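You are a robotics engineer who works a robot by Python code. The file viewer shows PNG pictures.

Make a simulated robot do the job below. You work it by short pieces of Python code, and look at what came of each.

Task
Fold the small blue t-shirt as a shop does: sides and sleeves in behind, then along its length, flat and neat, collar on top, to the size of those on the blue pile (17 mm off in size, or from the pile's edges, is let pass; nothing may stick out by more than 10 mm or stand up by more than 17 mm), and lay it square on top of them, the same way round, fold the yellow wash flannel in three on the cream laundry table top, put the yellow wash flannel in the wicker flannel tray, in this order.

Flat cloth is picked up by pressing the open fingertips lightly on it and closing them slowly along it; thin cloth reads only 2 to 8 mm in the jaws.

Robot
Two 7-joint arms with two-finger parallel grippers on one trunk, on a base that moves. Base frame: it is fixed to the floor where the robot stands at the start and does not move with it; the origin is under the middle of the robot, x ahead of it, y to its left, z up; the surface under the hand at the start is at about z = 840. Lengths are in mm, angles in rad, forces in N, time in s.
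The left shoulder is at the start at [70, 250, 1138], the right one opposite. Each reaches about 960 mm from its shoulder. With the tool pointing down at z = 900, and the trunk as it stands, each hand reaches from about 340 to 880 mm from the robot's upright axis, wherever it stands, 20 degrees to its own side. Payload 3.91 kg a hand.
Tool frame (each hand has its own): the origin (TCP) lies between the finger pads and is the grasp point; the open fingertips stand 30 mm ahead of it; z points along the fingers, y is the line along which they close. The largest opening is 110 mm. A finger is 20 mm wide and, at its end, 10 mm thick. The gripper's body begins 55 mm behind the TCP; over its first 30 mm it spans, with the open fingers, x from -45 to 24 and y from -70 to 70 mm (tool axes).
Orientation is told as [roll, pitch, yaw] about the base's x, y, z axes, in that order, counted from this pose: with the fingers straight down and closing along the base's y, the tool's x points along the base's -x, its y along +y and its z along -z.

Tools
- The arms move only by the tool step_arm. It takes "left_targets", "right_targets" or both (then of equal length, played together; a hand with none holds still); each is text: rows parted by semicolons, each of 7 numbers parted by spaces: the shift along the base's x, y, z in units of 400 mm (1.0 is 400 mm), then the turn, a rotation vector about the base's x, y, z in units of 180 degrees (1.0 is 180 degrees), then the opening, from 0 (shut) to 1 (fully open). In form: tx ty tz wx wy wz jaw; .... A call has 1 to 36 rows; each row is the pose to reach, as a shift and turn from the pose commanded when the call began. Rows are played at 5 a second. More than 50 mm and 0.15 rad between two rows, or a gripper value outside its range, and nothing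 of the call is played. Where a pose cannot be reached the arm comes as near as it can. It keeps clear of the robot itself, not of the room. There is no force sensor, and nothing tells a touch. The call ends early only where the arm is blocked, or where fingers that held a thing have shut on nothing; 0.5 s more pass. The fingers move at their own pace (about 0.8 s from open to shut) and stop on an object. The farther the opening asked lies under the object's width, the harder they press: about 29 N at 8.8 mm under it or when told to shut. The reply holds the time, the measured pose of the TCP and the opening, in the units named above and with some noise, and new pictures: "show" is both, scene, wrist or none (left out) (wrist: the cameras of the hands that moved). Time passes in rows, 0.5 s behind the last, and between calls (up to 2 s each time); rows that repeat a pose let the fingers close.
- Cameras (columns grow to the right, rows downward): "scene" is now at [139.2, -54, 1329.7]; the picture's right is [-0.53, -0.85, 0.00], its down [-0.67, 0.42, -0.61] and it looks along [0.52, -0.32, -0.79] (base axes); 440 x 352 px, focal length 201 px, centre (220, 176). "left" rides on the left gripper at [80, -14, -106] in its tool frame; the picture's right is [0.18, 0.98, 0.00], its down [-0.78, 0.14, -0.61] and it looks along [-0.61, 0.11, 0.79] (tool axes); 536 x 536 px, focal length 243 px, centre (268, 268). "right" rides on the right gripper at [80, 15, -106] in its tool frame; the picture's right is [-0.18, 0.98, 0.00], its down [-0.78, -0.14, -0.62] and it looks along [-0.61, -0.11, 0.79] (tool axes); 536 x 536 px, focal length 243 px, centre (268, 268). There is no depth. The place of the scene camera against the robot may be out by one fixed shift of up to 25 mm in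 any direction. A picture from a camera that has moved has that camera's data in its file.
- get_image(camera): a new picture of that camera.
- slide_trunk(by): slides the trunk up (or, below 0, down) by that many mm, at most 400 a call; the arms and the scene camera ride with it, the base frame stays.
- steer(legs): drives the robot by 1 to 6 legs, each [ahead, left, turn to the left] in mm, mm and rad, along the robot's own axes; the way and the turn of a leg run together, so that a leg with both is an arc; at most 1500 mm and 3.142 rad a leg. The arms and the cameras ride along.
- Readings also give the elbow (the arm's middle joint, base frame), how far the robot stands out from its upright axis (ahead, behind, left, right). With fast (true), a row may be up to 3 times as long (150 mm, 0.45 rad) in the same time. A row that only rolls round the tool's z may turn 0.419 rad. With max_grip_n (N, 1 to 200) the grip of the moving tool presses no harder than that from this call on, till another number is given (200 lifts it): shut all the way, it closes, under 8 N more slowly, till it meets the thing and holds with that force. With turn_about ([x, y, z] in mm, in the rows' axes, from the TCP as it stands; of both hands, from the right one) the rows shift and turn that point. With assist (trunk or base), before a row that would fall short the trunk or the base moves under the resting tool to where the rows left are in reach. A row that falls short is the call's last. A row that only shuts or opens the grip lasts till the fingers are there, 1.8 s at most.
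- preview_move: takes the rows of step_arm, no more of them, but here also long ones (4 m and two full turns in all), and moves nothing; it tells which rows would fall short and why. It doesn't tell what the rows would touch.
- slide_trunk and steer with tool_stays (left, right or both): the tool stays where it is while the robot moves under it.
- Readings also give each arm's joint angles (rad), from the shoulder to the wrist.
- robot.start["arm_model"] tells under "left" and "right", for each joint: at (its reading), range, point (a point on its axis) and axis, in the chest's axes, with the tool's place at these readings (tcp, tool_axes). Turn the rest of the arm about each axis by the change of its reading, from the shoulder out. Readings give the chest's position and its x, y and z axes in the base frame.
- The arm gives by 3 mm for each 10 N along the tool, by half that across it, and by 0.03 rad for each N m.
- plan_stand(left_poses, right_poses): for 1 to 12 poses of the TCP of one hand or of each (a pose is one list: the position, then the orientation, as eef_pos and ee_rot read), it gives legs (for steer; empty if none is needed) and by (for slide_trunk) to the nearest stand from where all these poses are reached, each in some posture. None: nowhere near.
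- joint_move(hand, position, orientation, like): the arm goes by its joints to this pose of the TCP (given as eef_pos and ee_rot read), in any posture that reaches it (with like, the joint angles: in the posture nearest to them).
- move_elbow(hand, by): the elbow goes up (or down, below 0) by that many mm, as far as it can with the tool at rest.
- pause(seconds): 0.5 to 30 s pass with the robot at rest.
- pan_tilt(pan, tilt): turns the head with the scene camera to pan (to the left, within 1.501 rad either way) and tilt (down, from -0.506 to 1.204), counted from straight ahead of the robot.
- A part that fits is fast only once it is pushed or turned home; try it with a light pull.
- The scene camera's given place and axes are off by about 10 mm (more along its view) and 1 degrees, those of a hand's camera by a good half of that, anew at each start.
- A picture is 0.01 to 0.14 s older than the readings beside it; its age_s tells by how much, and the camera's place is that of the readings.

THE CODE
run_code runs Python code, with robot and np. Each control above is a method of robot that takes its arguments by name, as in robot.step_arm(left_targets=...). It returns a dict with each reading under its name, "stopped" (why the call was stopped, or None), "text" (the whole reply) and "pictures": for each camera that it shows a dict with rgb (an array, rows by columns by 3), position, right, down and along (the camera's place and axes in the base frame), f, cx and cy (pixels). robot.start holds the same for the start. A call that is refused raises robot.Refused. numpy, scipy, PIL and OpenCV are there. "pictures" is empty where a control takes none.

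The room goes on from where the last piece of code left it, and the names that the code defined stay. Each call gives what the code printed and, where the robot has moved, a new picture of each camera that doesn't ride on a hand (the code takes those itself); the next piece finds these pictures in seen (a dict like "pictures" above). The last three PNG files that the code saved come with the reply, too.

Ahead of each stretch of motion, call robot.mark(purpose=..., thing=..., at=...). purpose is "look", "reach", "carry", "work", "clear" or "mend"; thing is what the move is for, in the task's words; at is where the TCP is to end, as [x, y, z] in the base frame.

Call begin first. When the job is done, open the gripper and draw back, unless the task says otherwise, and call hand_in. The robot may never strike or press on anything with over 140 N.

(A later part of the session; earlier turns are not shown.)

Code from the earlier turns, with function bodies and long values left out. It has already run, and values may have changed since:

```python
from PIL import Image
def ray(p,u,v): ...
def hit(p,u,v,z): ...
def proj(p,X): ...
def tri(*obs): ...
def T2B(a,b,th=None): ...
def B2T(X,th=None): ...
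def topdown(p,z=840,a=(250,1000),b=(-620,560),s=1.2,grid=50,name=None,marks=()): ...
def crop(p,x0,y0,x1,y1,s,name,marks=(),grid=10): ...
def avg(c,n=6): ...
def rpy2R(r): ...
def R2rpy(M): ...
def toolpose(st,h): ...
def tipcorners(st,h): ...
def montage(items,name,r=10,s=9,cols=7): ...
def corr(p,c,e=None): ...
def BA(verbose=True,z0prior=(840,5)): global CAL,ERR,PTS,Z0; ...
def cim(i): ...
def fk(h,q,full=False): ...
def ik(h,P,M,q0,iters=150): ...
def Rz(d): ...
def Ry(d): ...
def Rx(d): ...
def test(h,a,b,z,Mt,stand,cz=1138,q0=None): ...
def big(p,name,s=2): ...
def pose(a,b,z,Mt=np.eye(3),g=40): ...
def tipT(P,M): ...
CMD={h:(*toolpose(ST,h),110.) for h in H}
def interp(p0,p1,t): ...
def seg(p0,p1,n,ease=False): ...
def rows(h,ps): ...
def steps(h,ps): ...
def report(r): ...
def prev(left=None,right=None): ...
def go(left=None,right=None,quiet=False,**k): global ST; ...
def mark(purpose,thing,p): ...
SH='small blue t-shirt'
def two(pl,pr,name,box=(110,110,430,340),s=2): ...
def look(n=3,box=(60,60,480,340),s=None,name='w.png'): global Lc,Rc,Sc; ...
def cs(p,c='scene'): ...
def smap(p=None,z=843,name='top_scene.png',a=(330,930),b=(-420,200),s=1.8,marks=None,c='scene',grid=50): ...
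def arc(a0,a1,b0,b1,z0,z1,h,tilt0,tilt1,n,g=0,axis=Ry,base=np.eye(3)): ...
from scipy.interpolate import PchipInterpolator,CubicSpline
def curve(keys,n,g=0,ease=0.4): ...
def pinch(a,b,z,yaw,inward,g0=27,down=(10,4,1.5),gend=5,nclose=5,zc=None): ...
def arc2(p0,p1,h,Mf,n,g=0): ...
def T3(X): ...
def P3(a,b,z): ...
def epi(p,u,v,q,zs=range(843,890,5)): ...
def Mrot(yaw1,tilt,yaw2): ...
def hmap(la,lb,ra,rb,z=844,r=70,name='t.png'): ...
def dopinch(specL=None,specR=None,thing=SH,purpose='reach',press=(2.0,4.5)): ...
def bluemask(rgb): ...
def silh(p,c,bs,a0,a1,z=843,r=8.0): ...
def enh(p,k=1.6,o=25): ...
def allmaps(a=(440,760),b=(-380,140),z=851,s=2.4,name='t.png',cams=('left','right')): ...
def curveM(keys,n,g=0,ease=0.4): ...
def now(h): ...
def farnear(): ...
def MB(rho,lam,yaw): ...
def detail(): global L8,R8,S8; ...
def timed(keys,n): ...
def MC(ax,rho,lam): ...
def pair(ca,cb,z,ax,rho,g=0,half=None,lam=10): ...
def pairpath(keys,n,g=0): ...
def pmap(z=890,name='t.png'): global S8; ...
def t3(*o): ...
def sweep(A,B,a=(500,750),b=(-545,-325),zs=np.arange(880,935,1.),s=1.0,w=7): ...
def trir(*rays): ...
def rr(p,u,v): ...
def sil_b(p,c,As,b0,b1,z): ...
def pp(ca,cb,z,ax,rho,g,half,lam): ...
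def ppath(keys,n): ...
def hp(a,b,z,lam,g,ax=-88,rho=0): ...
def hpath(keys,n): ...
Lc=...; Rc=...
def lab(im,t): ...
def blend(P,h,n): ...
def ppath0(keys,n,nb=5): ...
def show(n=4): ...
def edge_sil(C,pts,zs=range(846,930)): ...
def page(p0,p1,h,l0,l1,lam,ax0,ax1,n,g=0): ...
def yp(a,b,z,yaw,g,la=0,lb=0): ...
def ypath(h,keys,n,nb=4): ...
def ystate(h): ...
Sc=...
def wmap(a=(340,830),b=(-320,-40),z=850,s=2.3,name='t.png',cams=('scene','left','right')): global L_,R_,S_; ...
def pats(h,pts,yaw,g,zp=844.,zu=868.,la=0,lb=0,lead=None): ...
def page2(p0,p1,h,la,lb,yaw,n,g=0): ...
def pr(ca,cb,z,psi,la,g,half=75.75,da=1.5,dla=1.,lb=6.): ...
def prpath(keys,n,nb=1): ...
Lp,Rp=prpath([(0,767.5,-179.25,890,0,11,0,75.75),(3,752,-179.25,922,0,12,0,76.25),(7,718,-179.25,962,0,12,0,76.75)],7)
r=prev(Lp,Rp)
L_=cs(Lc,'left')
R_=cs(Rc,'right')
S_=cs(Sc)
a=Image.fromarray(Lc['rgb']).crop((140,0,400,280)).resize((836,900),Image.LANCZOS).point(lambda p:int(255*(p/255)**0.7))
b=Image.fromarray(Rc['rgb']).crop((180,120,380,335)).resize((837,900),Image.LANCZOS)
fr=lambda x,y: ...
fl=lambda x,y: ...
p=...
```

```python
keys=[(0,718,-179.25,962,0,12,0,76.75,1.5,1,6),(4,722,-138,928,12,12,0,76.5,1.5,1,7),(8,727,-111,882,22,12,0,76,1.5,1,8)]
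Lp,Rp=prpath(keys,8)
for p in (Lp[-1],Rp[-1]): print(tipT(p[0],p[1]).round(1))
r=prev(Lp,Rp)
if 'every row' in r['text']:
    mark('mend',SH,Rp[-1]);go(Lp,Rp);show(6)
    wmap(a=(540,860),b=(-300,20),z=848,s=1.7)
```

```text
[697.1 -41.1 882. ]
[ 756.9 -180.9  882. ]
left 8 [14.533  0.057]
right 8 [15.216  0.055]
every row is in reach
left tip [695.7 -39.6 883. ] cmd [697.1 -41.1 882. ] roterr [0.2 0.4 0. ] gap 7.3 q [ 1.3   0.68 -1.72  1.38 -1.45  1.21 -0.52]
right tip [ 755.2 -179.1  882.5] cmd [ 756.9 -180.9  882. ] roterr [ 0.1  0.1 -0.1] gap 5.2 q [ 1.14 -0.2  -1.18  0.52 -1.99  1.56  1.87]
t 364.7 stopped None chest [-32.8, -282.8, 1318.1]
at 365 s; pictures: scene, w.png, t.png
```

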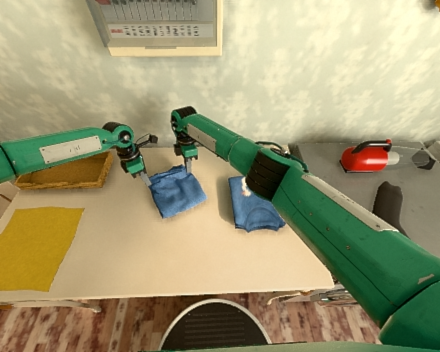

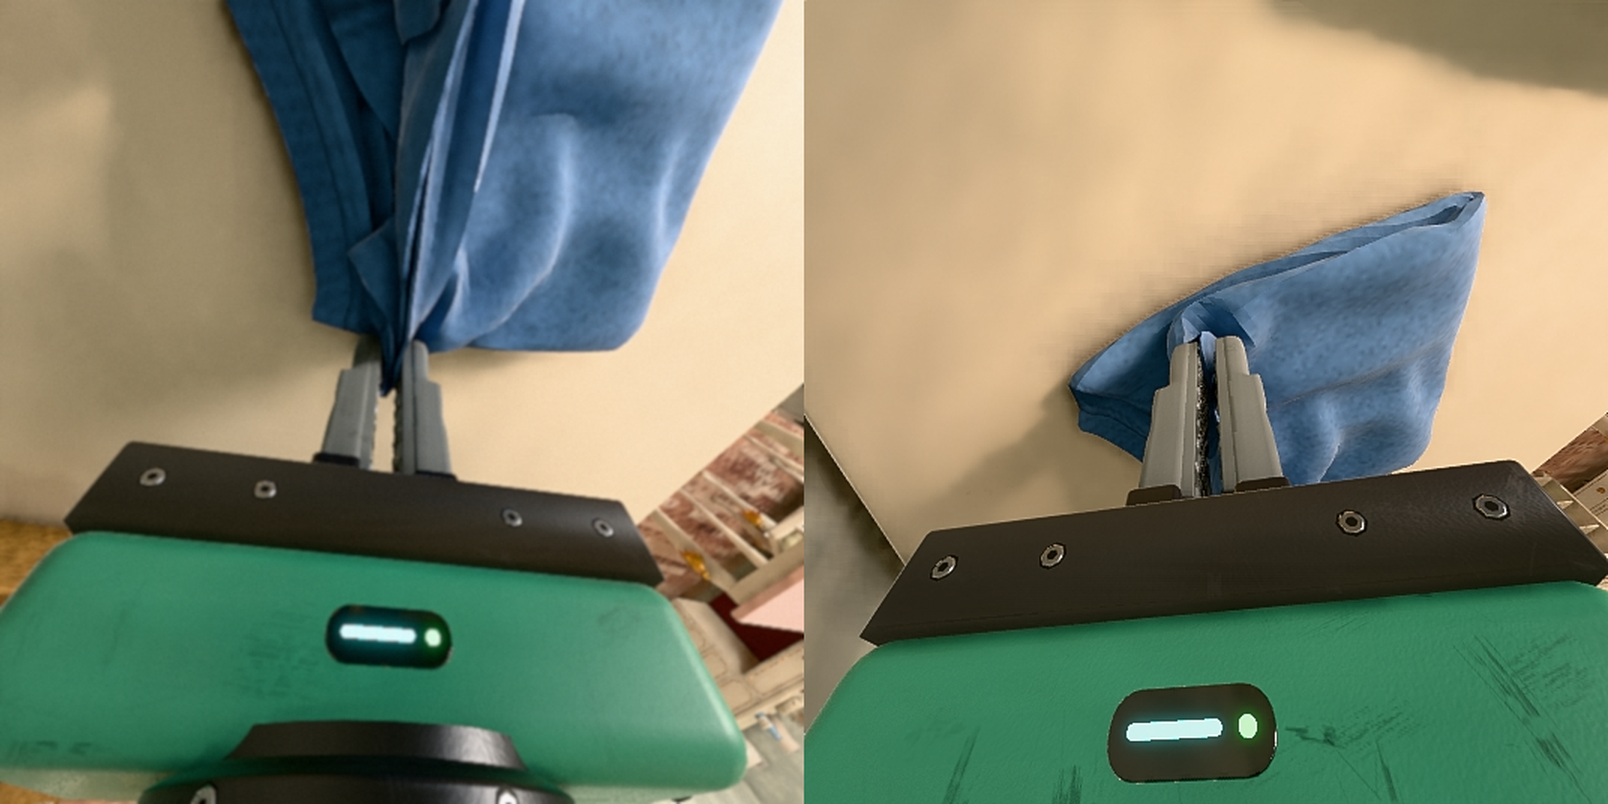

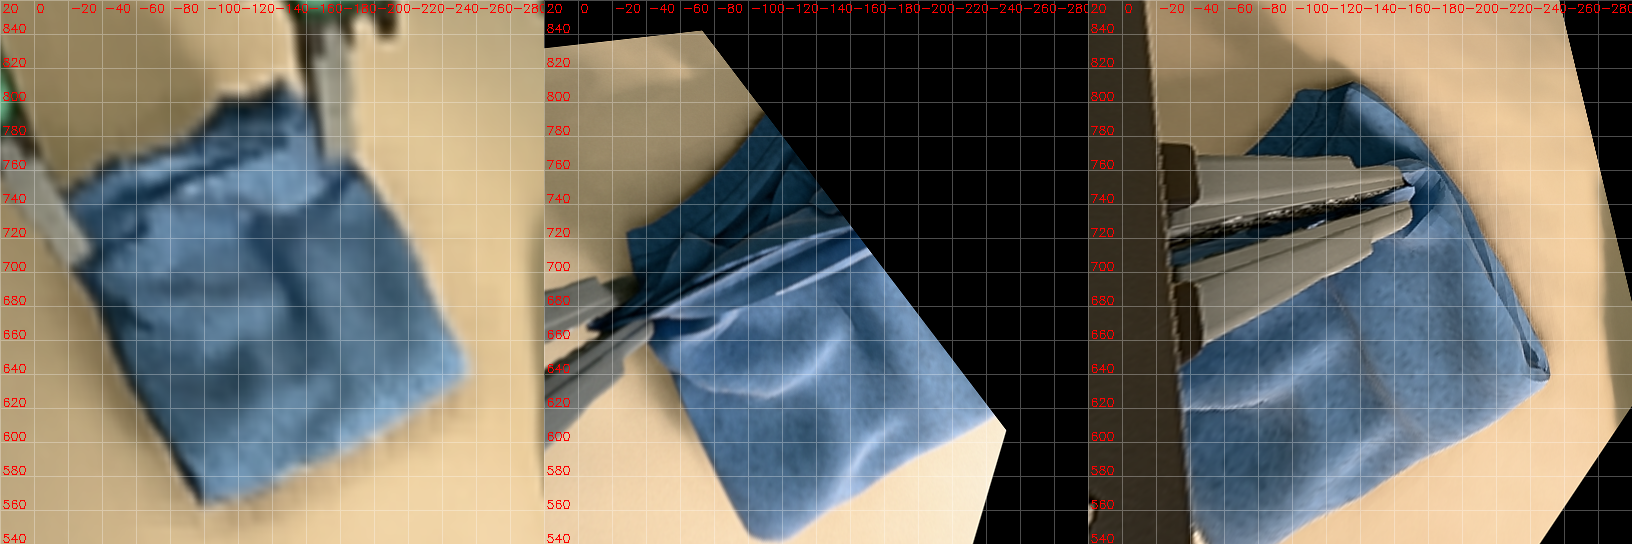

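```python
look(8)
L_=cs(Lc,'left');R_=cs(Rc,'right');S_=cs(Sc)
Image.fromarray(Rc['rgb']).crop((160,110,470,340)).resize((1550,1150),Image.LANCZOS).point(lambda p:int(255*(p/255)**0.8)).save('w.png')
Image.fromarray(Sc['rgb']).crop((130,145,230,230)).resize((1200,1020),Image.LANCZOS).save('s.png')
Image.fromarray(Lc['rgb']).crop((130,0,536,290)).resize((1421,1015),Image.LANCZOS).point(lambda p:int(255*(p/255)**0.7)).save('l.png')
```

```text
at 365 s; pictures: w.png, s.png, l.png
```

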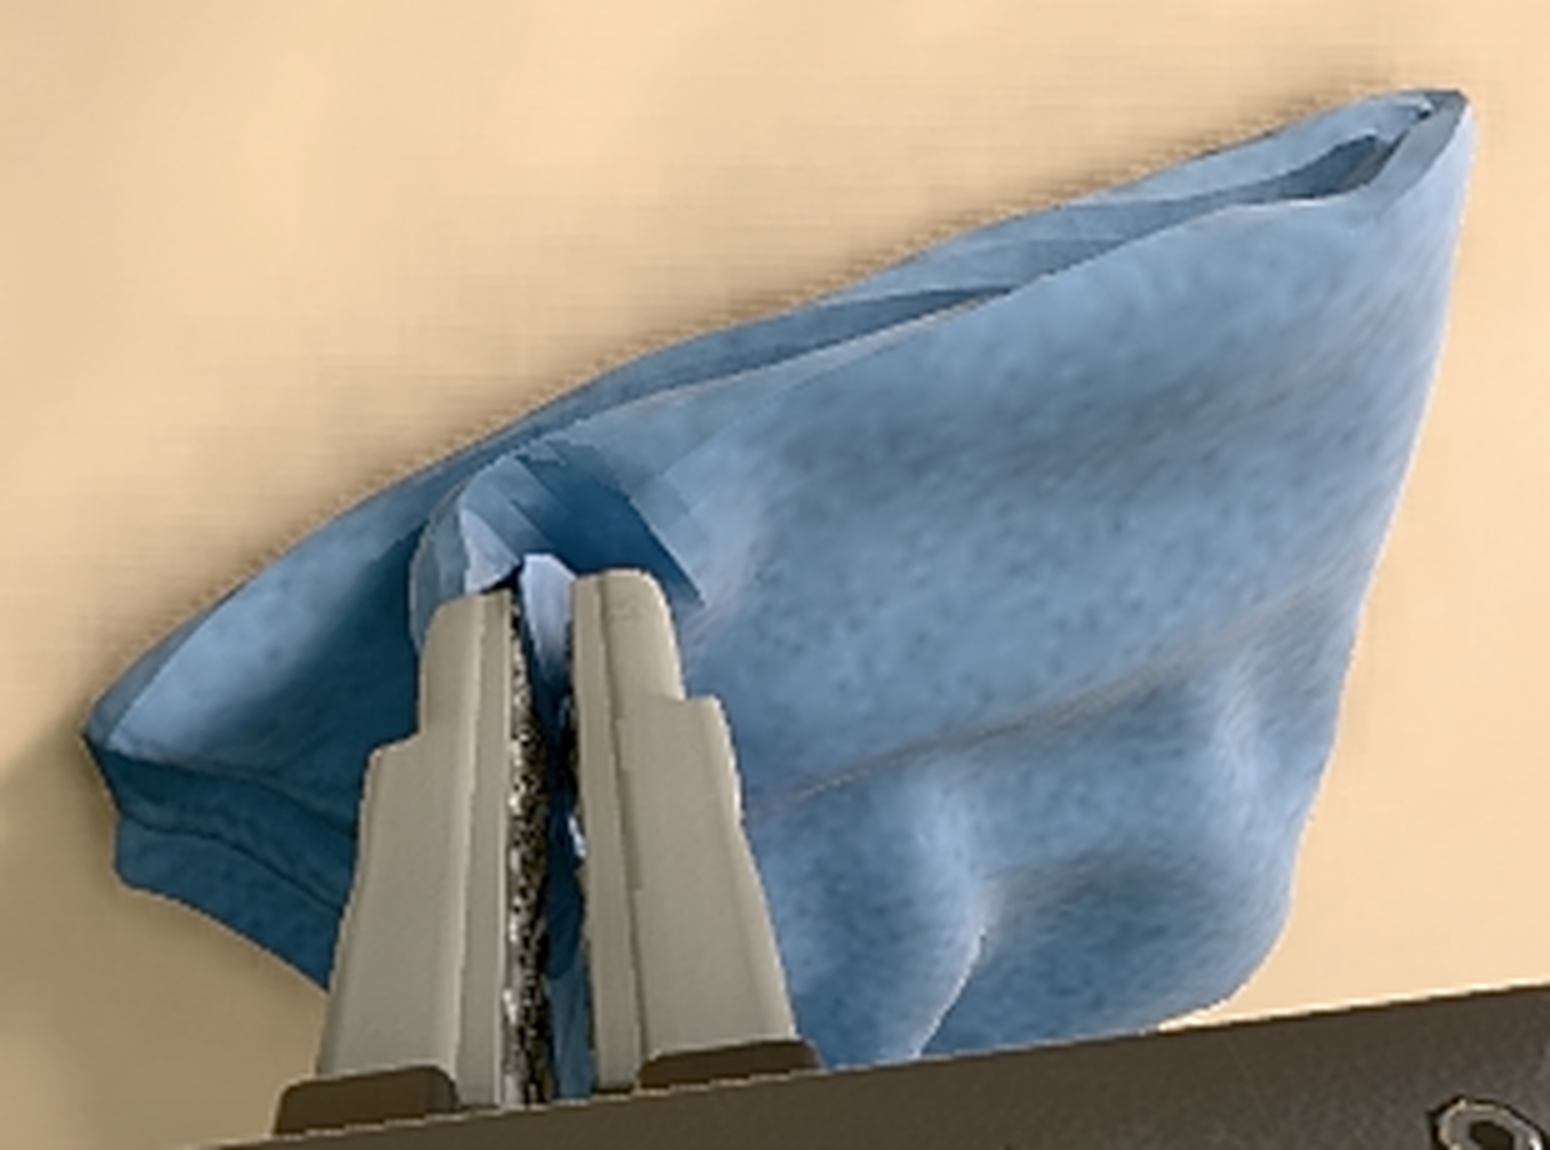

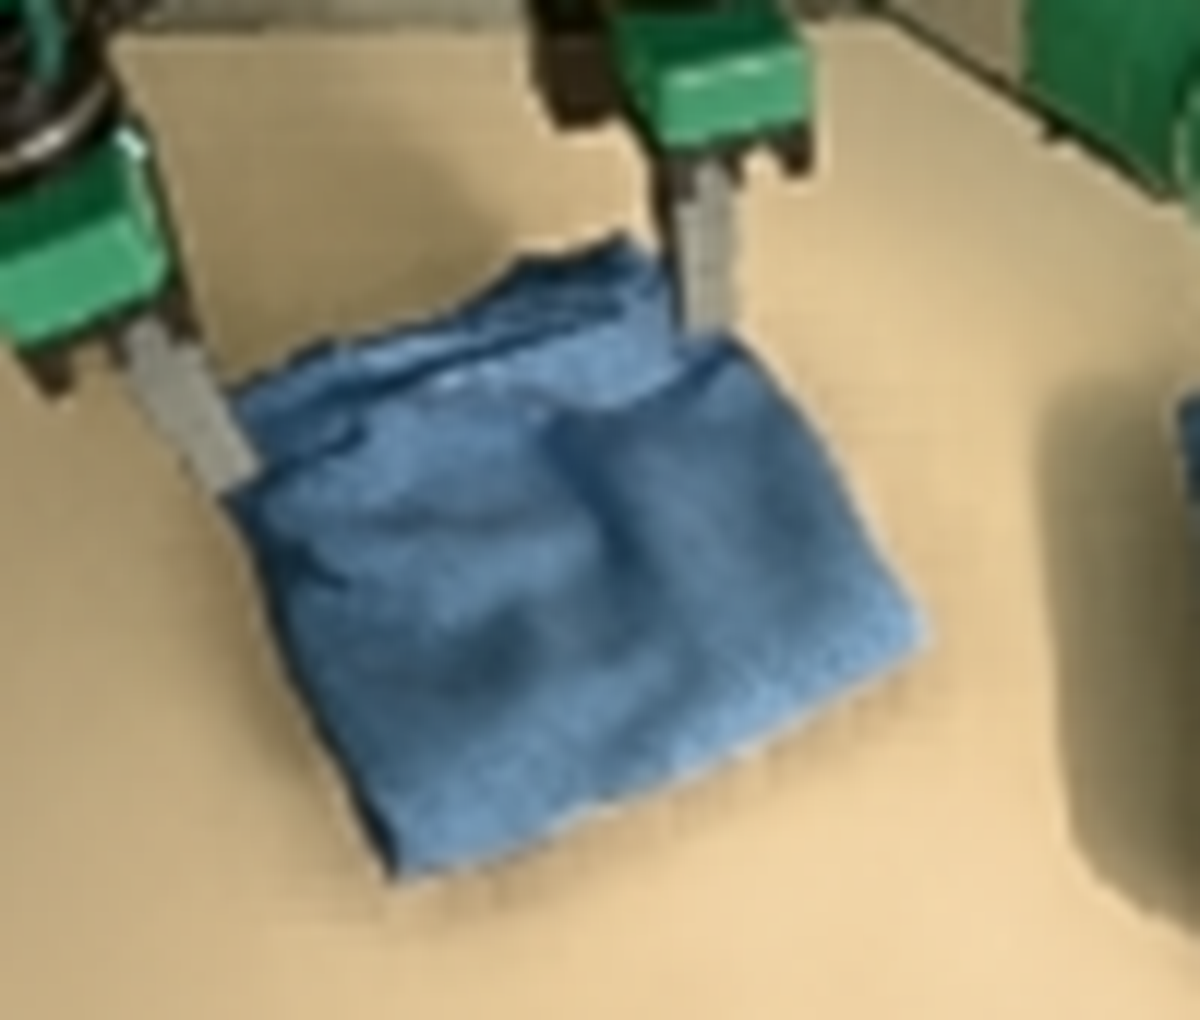

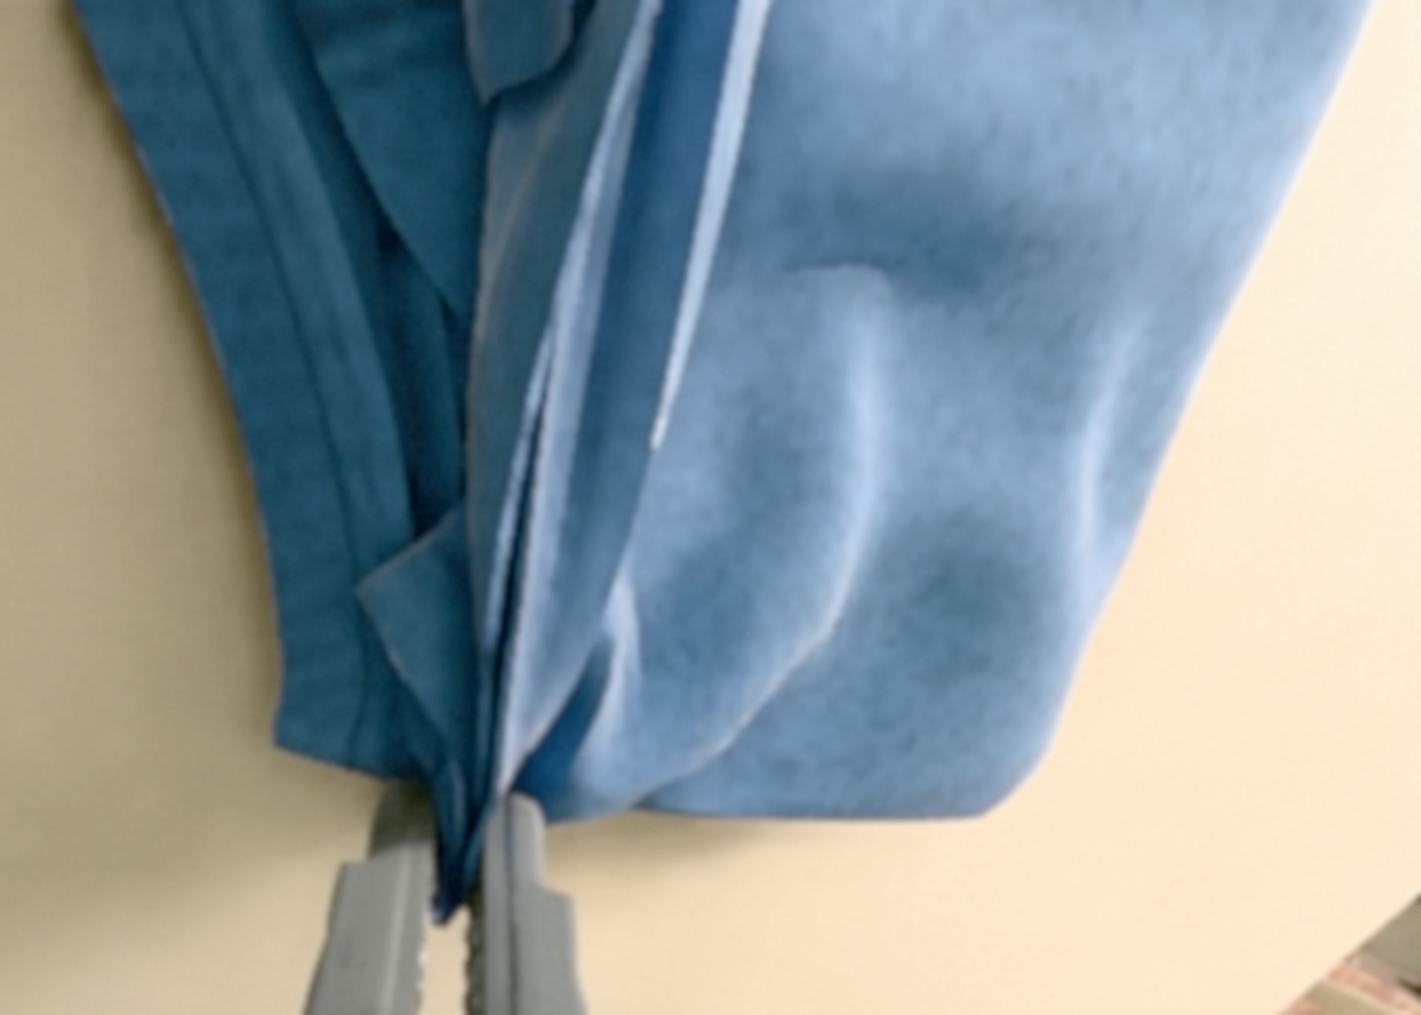

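```python
def hq(a,b,z,psi,la,lb,g): return pose(a,b,z,Rz(psi)@Ry(la)@Rx(-lb)@Rz(91),g)
def hqpath(h,keys,n,nb=1):
    K=np.array(keys,float);f=PchipInterpolator(K[:,0],K[:,1:],axis=0)
    return blend([hq(*v) for v in f(np.arange(0,n+1))],h,nb)
kl=[(0,697.1,-41.1,882,22,13,8,0),(4,707,-36,862,24,16,8,0),(5,708,-35.5,860,24,16,8,8),(8,720,-30,861,24,16,8,30),(11,722,-29,900,25,10,8,30),(16,650,-60,930,26,-4,8,30),(20,590,-92,905,27,-10,8,30)]
kr=[(0,756.9,-180.9,882,22,11,-8,0),(4,778,-170,866,24,1,-12,0),(5,780,-169,864,24,0,-12,8),(8,790,-165,865,24,-2,-13,30),(11,788,-168,904,25,-4,-13,30),(16,715,-200,932,26,-8,-10,30),(20,655,-228,905,27,-10,-8,30)]
Lp=hqpath('left',kl,20);Rp=hqpath('right',kr,20)
r=prev(Lp,Rp)
```

```text
left 20 [22.75   0.055]
right 20 [21.393  0.066]
every row is in reach
at 365 s; pictures: scene
```

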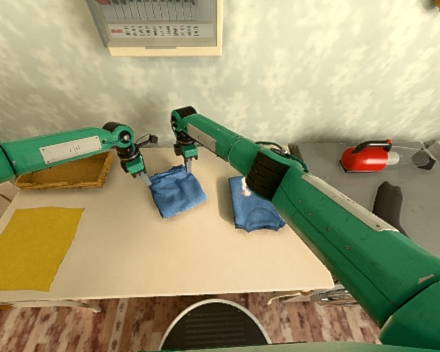

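```python
mark('mend',SH,Rp[-1]);go(Lp,Rp);show(6)
wmap(a=(540,860),b=(-300,20),z=850,s=1.7)
```

```text
left tip [589.  -90.6 906.6] cmd [590. -92. 905.] roterr [-0.1  0.3  0.4] gap 30.4 q [ 1.35  0.78 -1.87  2.03 -2.14  1.15  0.31]
right tip [ 653.7 -227.2  906.3] cmd [ 655. -228.  905.] roterr [ 0.5 -0.   0.3] gap 29.7 q [ 0.92  0.28 -1.22  1.59 -2.2   1.46  2.24]
t 370.0 stopped None chest [-33.9, -283.1, 1318.7]
at 370 s; pictures: scene, w.png, t.png
```

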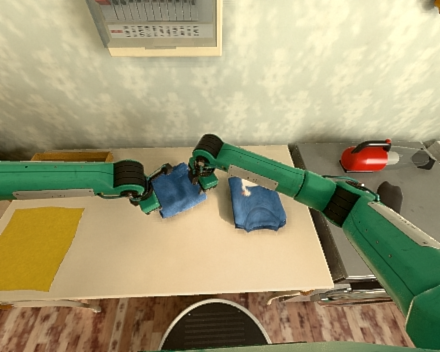

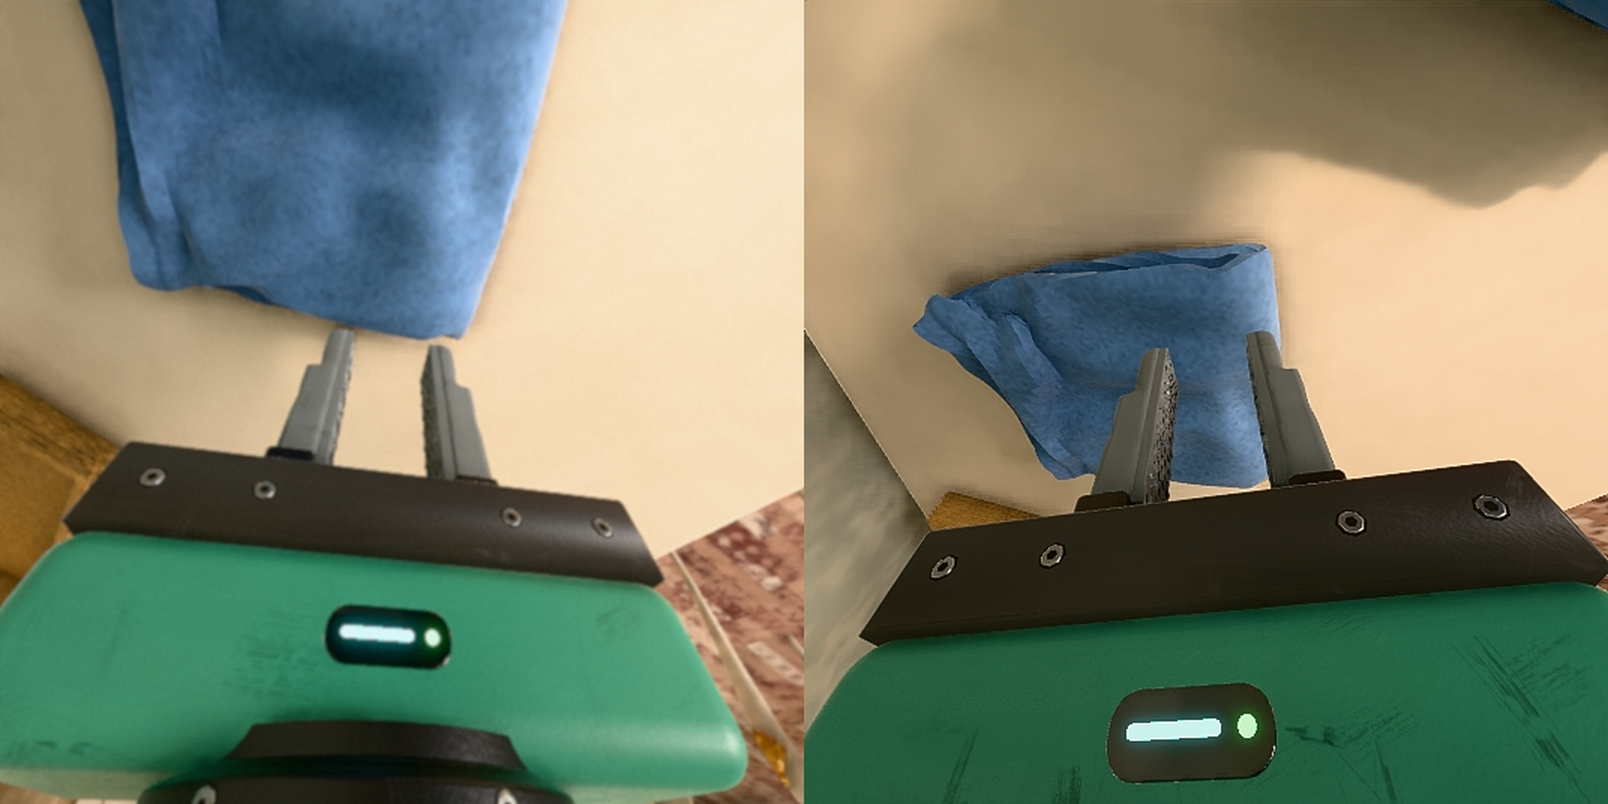

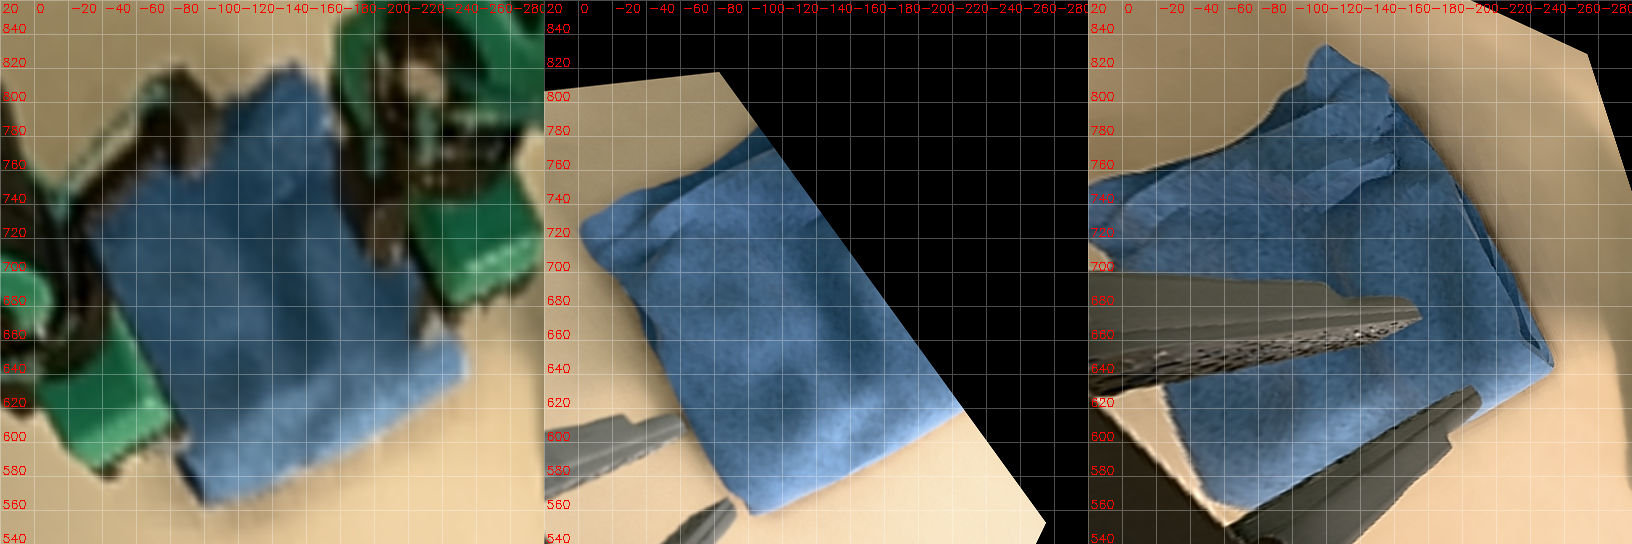

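```python
look(8)
L_=cs(Lc,'left');R_=cs(Rc,'right');S_=cs(Sc)
Image.fromarray(Rc['rgb']).crop((60,145,330,335)).resize((1620,1140),Image.LANCZOS).point(lambda p:int(255*(p/255)**0.7)).save('w.png')
Image.fromarray(Sc['rgb']).crop((130,145,230,230)).resize((1200,1020),Image.LANCZOS).save('s.png')
Image.fromarray(Lc['rgb']).crop((40,0,390,250)).resize((1400,1000),Image.LANCZOS).point(lambda p:int(255*(p/255)**0.7)).save('l.png')
```

```text
at 370 s; pictures: w.png, s.png, l.png
```

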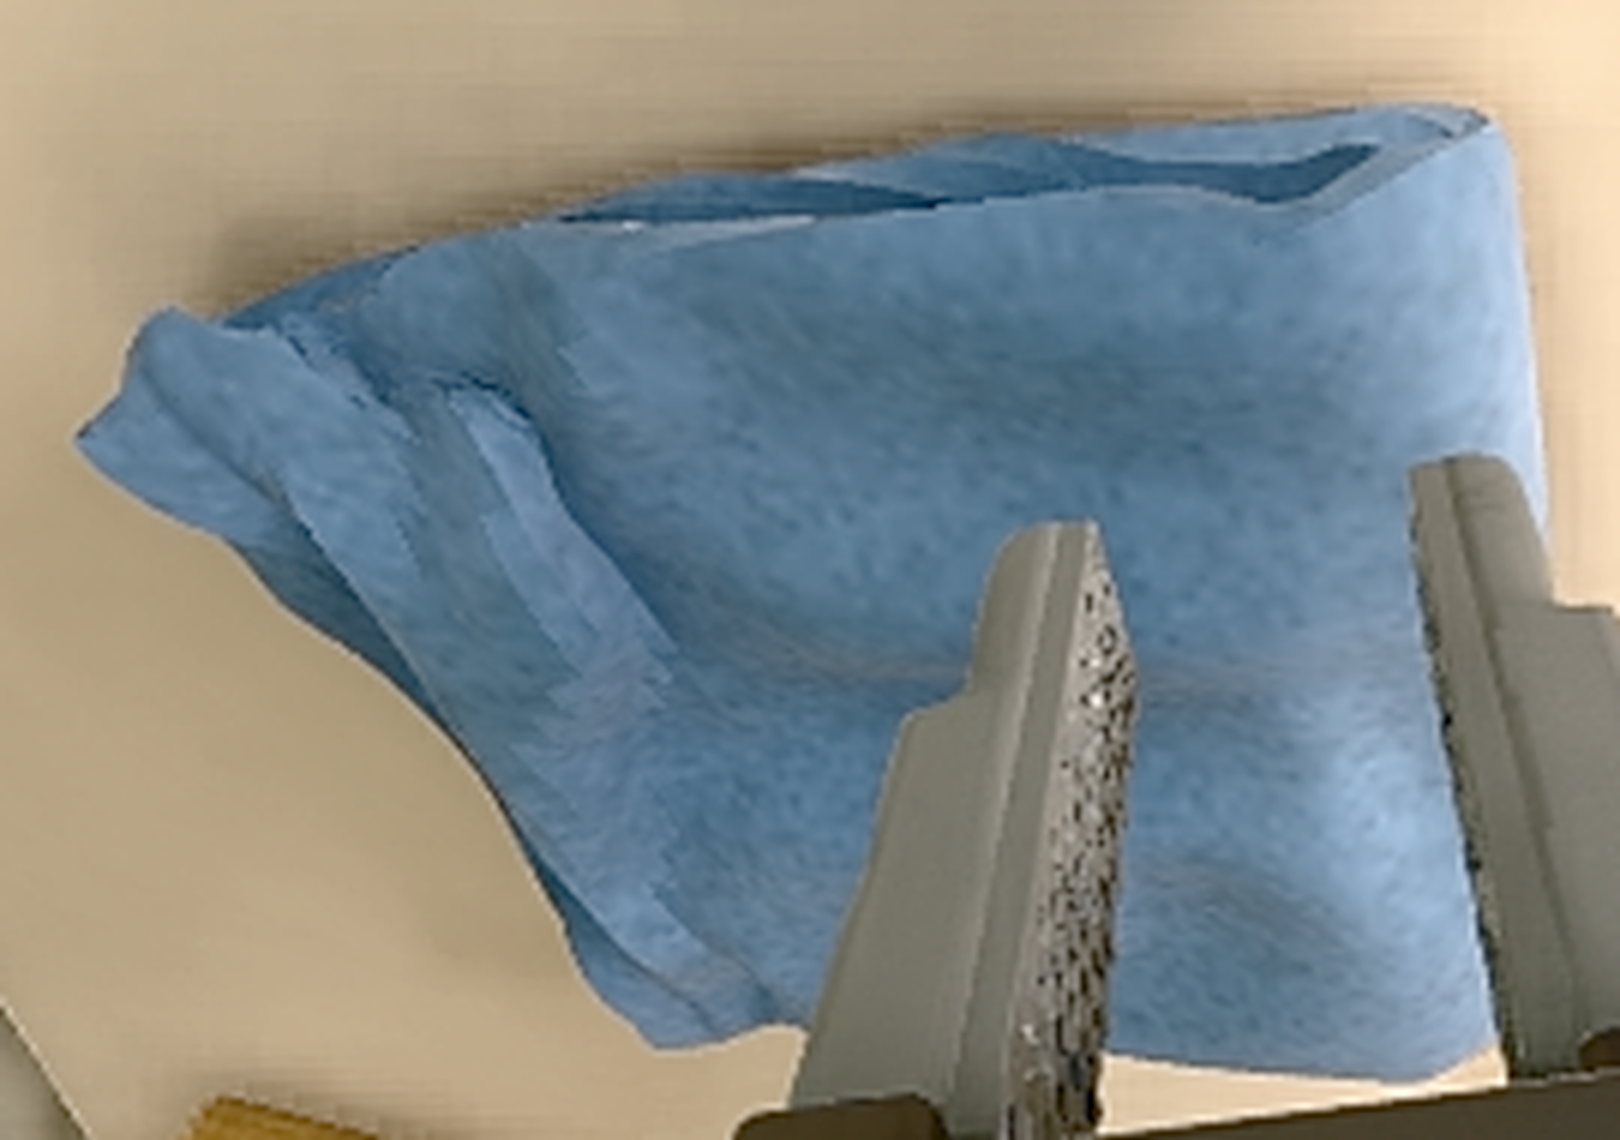

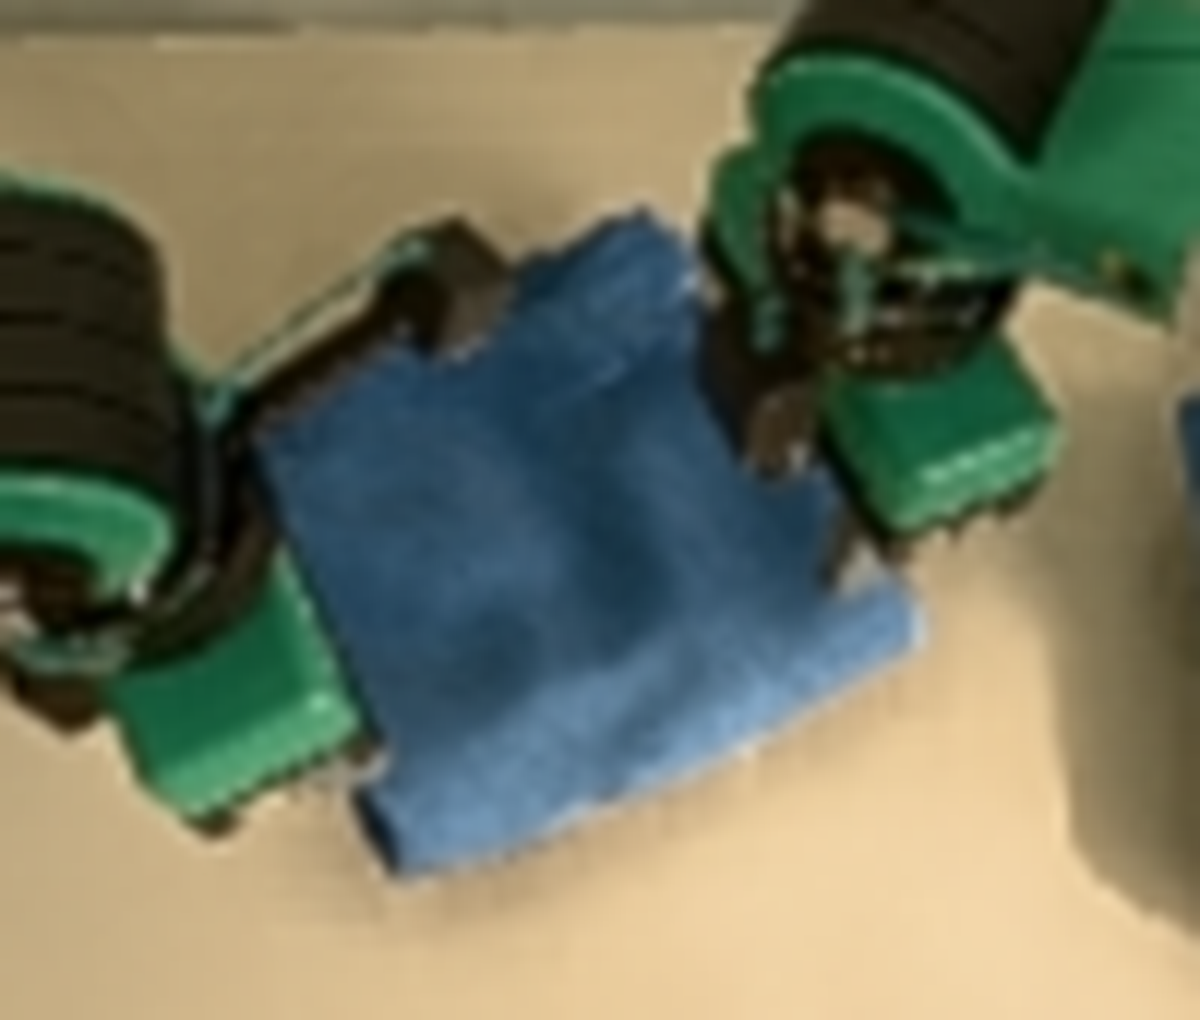

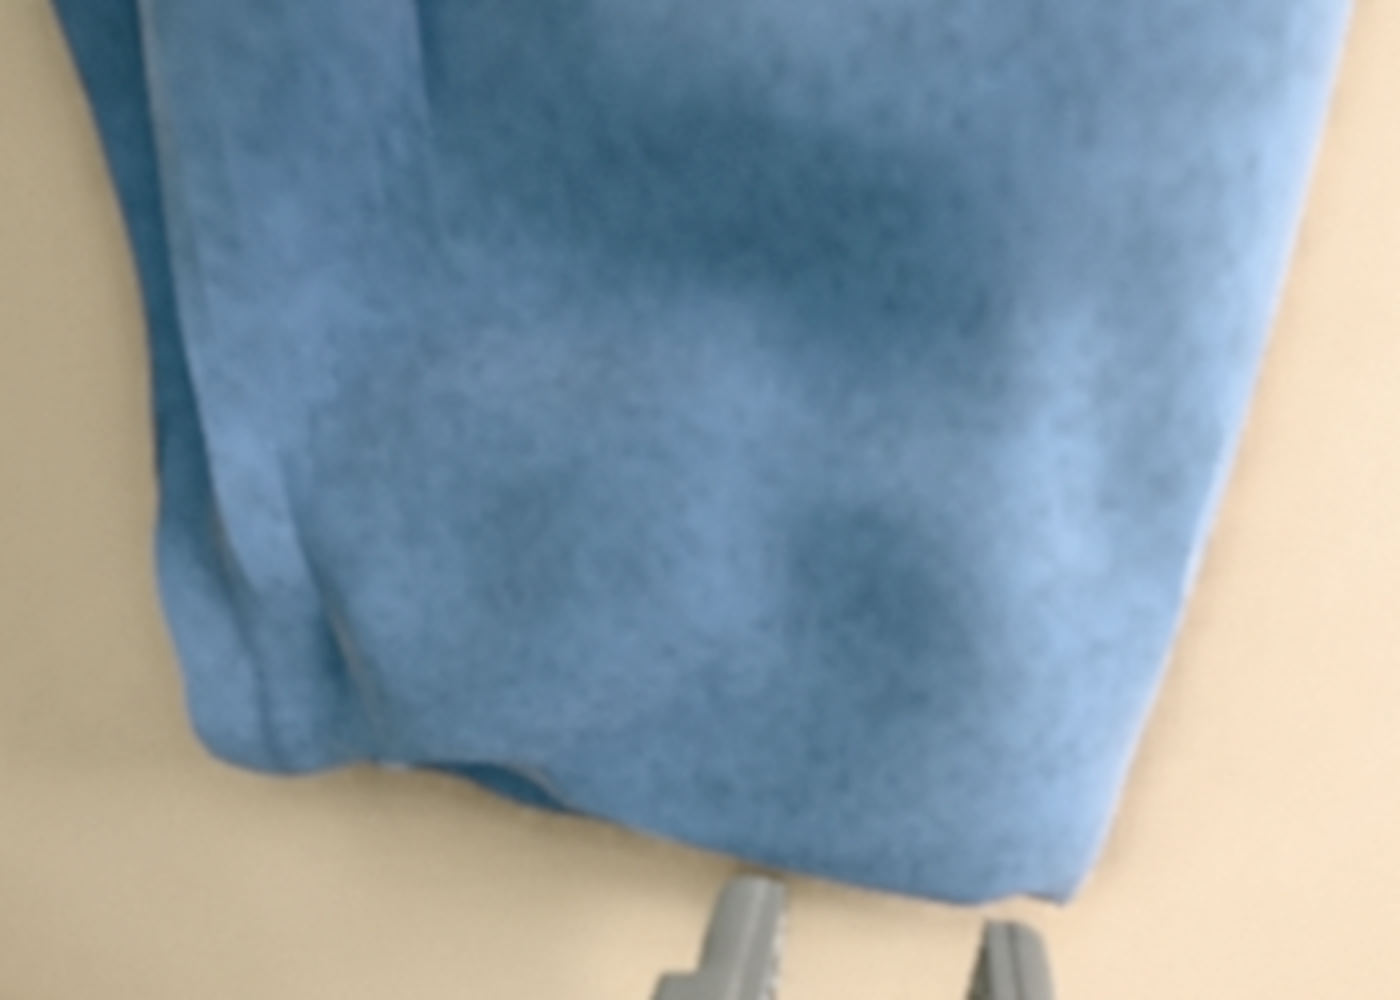

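```python
fr=lambda x,y:(60+x/6,145+y/6);fs=lambda x,y:(130+x/12,145+y/12);fl=lambda x,y:(40+x/4,y/4)
print('hem tip',t3((R_,*fr(78,437)),(S_,*fs(640,210))))
print('hem tip2',t3((R_,*fr(170,310)),(S_,*fs(685,245))))
print('L corner',t3((R_,*fr(655,1048)),(L_,*fl(205,750))))
print('L foldcorner',t3((R_,*fr(1500,1050)),(L_,*fl(1068,903))))
for z in (846,852,860):
    print(z,'foldL',T3(hit(L_,*fl(1068,903),z)).round(0),'foldLmid',T3(hit(L_,*fl(1352,0),z)).round(0),T3(hit(L_,*fl(1200,560),z)).round(0),'foldR',T3(hit(R_,*fr(1495,122),z)).round(0),T3(hit(R_,*fr(1520,250),z)).round(0),T3(hit(R_,*fr(1548,520),z)).round(0))
    print('  sideR',[T3(hit(R_,*fr(*p),z)).round(0)[:2] for p in [(1420,104),(1000,135),(690,175),(400,255),(240,315)]])
    print('  sideL',[T3(hit(L_,*fl(*p),z)).round(0)[:2] for p in [(970,905),(760,863),(560,810),(380,765),(270,772)]])
print(T3(L_['position']),T3(R_['position']))
```

```text
hem tip (array([ 802.2, -157.2,  877.5]), [2.9, 2.9])
hem tip2 (array([ 796.8, -171.2,  863.3]), [2.1, 2.1])
L corner (array([723.2, -10.8, 868.4]), [6.7, 6.7])
L foldcorner (array([ 567.3, -106.4,  871.8]), [5.2, 5.2])
846 foldL [ 556. -101.  846.] foldLmid [ 619. -228.  846.] [ 583. -165.  846.] foldR [ 643. -252.  846.] [ 633. -238.  846.] [ 611. -202.  846.]
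  sideR [array([ 652., -250.]), array([ 698., -228.]), array([ 736., -207.]), array([ 777., -178.]), array([ 803., -156.])]
  sideL [array([572., -87.]), array([614., -63.]), array([656., -42.]), array([694., -23.]), array([714.,  -3.])]
852 foldL [ 558. -103.  852.] foldLmid [ 619. -226.  852.] [ 584. -165.  852.] foldR [ 644. -254.  852.] [ 634. -241.  852.] [ 613. -206.  852.]
  sideR [array([ 652., -253.]), array([ 697., -231.]), array([ 734., -211.]), array([ 773., -183.]), array([ 798., -162.])]
  sideL [array([573., -89.]), array([614., -65.]), array([654., -45.]), array([691., -27.]), array([711.,  -8.])]
860 foldL [ 560. -105.  860.] foldLmid [ 618. -223.  860.] [ 585. -164.  860.] foldR [ 645. -258.  860.] [ 636. -245.  860.] [ 616. -212.  860.]
  sideR [array([ 653., -256.]), array([ 696., -236.]), array([ 731., -216.]), array([ 768., -190.]), array([ 792., -170.])]
  sideL [array([574., -91.]), array([613., -69.]), array([652., -50.]), array([688., -32.]), array([707., -14.])]
[ 604.9 -154.5 1052.7] [ 670.5 -323.9 1016.3]
at 370 s; pictures: none, as the robot has not moved
```

```python
kl=[(0,590,-92,905,27,-10,8,30),(4,675,-48,900,29,-2,8,22),(6,697,-36,878,30,0,7,20),(8,705,-31,858,30,0,7,20),(9,706,-31,850,30,0,7,20),(10,706,-31,848,30,0,7,20),(11,706,-31,848,30,0,7,20),(13,704,-32,876,30,0,7,20),(17,620,-82,892,30,-8,7,25),(20,570,-112,872,30,-14,7,26)]
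kr=[(0,655,-228,905,27,-10,-8,30),(4,748,-182,905,29,-4,-8,22),(6,772,-167,882,30,-2,-7,20),(8,781,-161,858,30,-2,-7,20),(9,782,-161,850,30,-2,-7,20),(10,782,-161,848,30,-2,-7,20),(11,782,-161,848,30,-2,-7,20),(13,779,-163,876,30,-3,-7,20),(17,693,-211,892,30,-8,-7,25),(20,642,-239,872,30,-14,-7,26)]
Lp=hqpath('left',kl,20);Rp=hqpath('right',kr,20)
r=prev(Lp,Rp)
if 'every row' in r['text']:
    mark('mend',SH,Rp[9]);go(Lp[:11],Rp[:11])
    mark('reach',SH,Rp[-1]);go(Lp[11:],Rp[11:]);show(6)
    wmap(a=(540,860),b=(-300,20),z=851,s=1.7)
```

```text
left 20 [33.179  0.046]
right 20 [32.883  0.039]
every row is in reach
left tip [704.8 -30.1 851.3] cmd [706. -31. 848.] roterr [-0.2  0.2  0.1] gap 20.6 q [ 1.31  0.7  -1.82  1.49 -1.72  1.02 -0.21]
right tip [ 781.4 -158.8  852.6] cmd [ 782. -161.  848.] roterr [0.1 0.3 0.3] gap 17.8 q [ 1.11 -0.21 -1.22  0.53 -2.06  1.34  1.72]
t 372.9 stopped None chest [-34.8, -282.1, 1317.3]
left tip [ 568.9 -110.6  873.1] cmd [ 570. -112.  872.] roterr [0.1 0.3 0.3] gap 26.6 q [ 1.28  0.69 -1.92  2.04 -2.32  1.22  0.51]
right tip [ 640.3 -237.6  872.8] cmd [ 642. -239.  872.] roterr [ 0.3 -0.2  0.1] gap 26.7 q [ 0.87  0.33 -1.28  1.64 -2.28  1.36  2.22]
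t 375.3 stopped None chest [-34.1, -282.9, 1318.3]
at 375 s; pictures: scene, w.png, t.png
```

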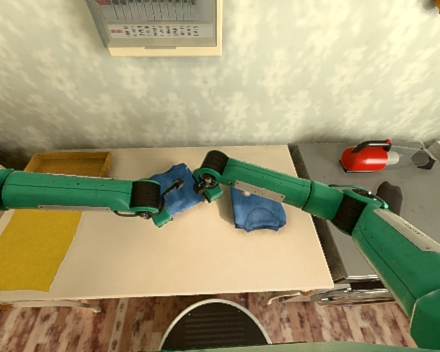

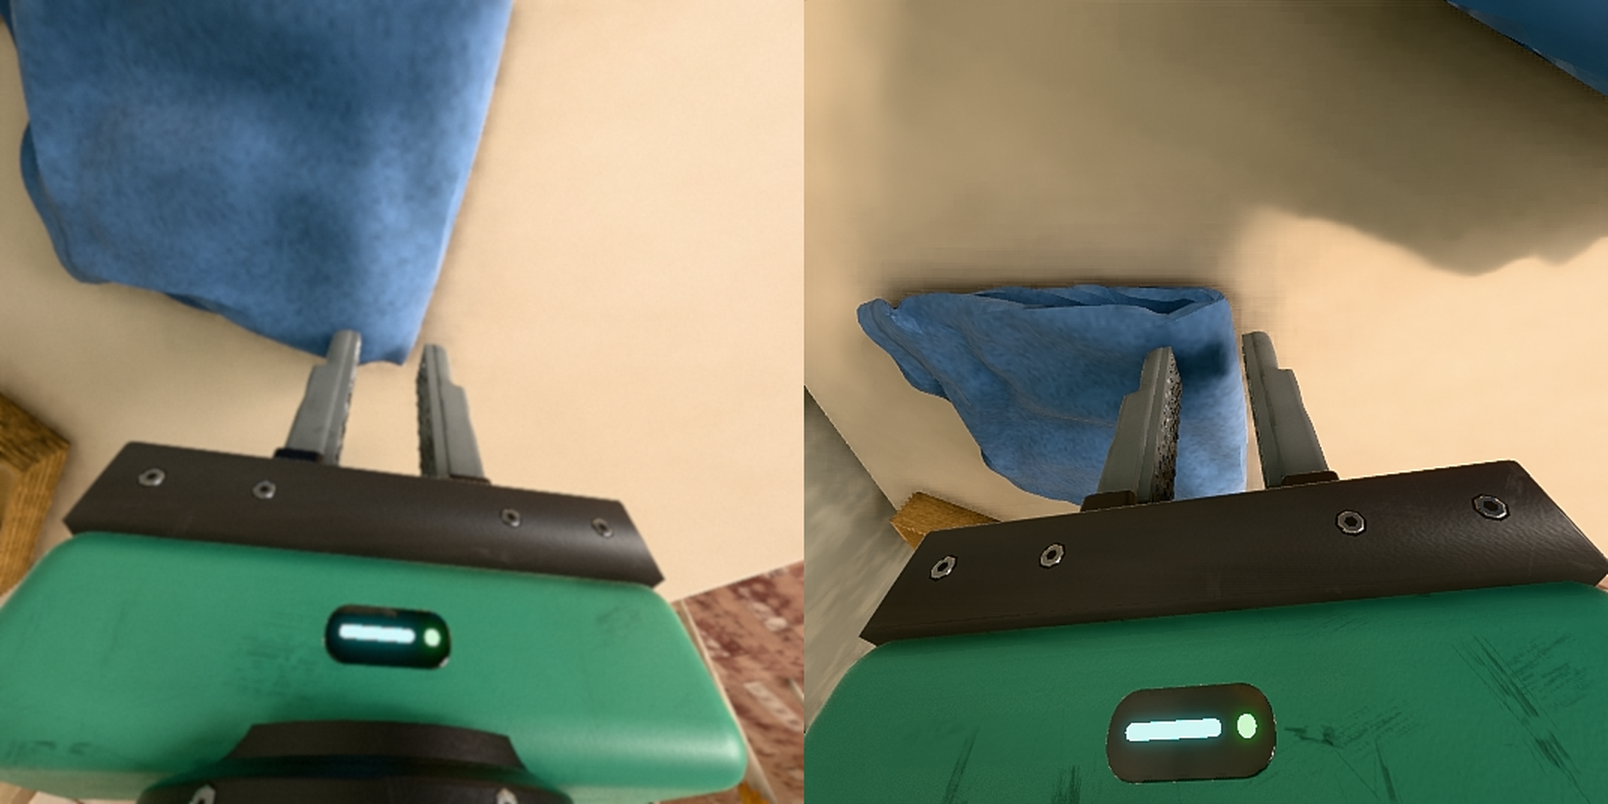

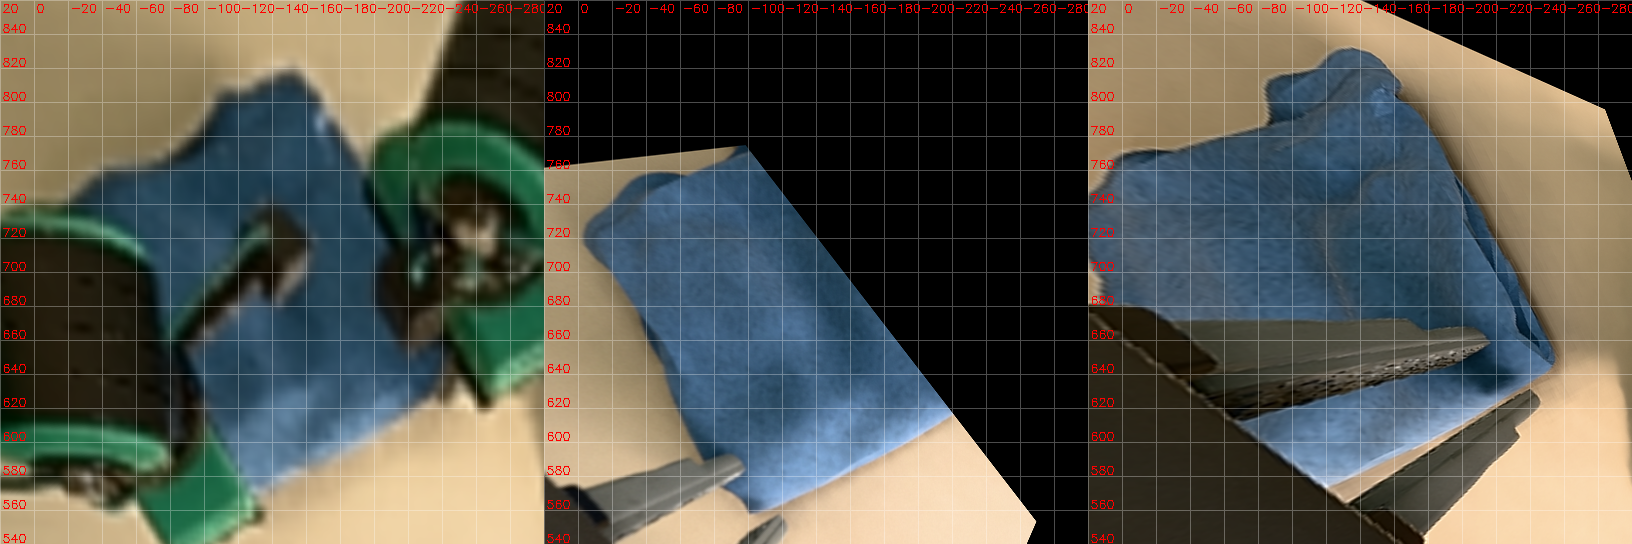

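```python
U30=np.array([np.cos(np.radians(30)),np.sin(np.radians(30))])
PL=np.array([571,-111.5]);PR=np.array([645.2,-240.6])
def fp(P,lb,z):
    dn=[hq(*P,z+d,30,-14,lb,26) for d in (17,8,3,0)]
    cl=[]
    for g,la in zip((22,18,14,10,6,0),(-15,-16.5,-18,-19.5,-20,-20)):
        s=(26-max(g,7))/2
        cl.append(hq(*(P+s*U30),z,30,la,lb,g))
    return dn,cl
dl,cl=fp(PL,7,845.);dr,cr=fp(PR,-7,845.)
r=prev(dl+cl,dr+cr)
if 'every row' in r['text']:
    mark('reach',SH,cr[-1]);r=go(dl,dr)
    zs={}
    for h in ('left','right'):
        d=tipT(*toolpose(r,h))[2]-845;print(h,'pressed',d)
        zs[h]=845-(3.7-d if d<2.5 else 0)+(d-4 if d>5.5 else 0)
    dl,cl=fp(PL,7,zs['left']);dr,cr=fp(PR,-7,zs['right'])
    go([dl[-1]]+cl,[dr[-1]]+cr);show(6)
```

```text
left 10 [10.062  0.026]
right 10 [10.621  0.026]
every row is in reach
left tip [ 569.4 -110.8  849.3] cmd [ 571.  -111.5  845. ] roterr [0.1 0.1 0.3] gap 26.2 q [ 1.24  0.68 -1.92  2.   -2.36  1.19  0.51]
right tip [ 643.6 -239.7  851.3] cmd [ 645.2 -240.6  845. ] roterr [ 0.4 -0.2  0.2] gap 26.6 q [ 0.85  0.33 -1.29  1.59 -2.3   1.31  2.19]
t 376.4 stopped None chest [-36.2, -282.5, 1318.6]
left pressed 4.290787652510176
right pressed 6.275404881121062
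left tip [ 575.8 -106.1  848.1] cmd [ 579.2 -106.7  845. ] roterr [-0.1  0.4  0.2] gap 8.2 q [ 1.24  0.66 -1.96  2.   -2.48  1.24  0.57]
right tip [ 651.2 -234.7  851.5] cmd [ 653.4 -235.8  847.3] roterr [0.3 0.2 0.4] gap 7.9 q [ 0.83  0.35 -1.29  1.62 -2.37  1.23  2.2 ]
t 383.0 stopped None chest [-36.5, -282.5, 1318.6]
at 383 s; pictures: scene, w.png
```

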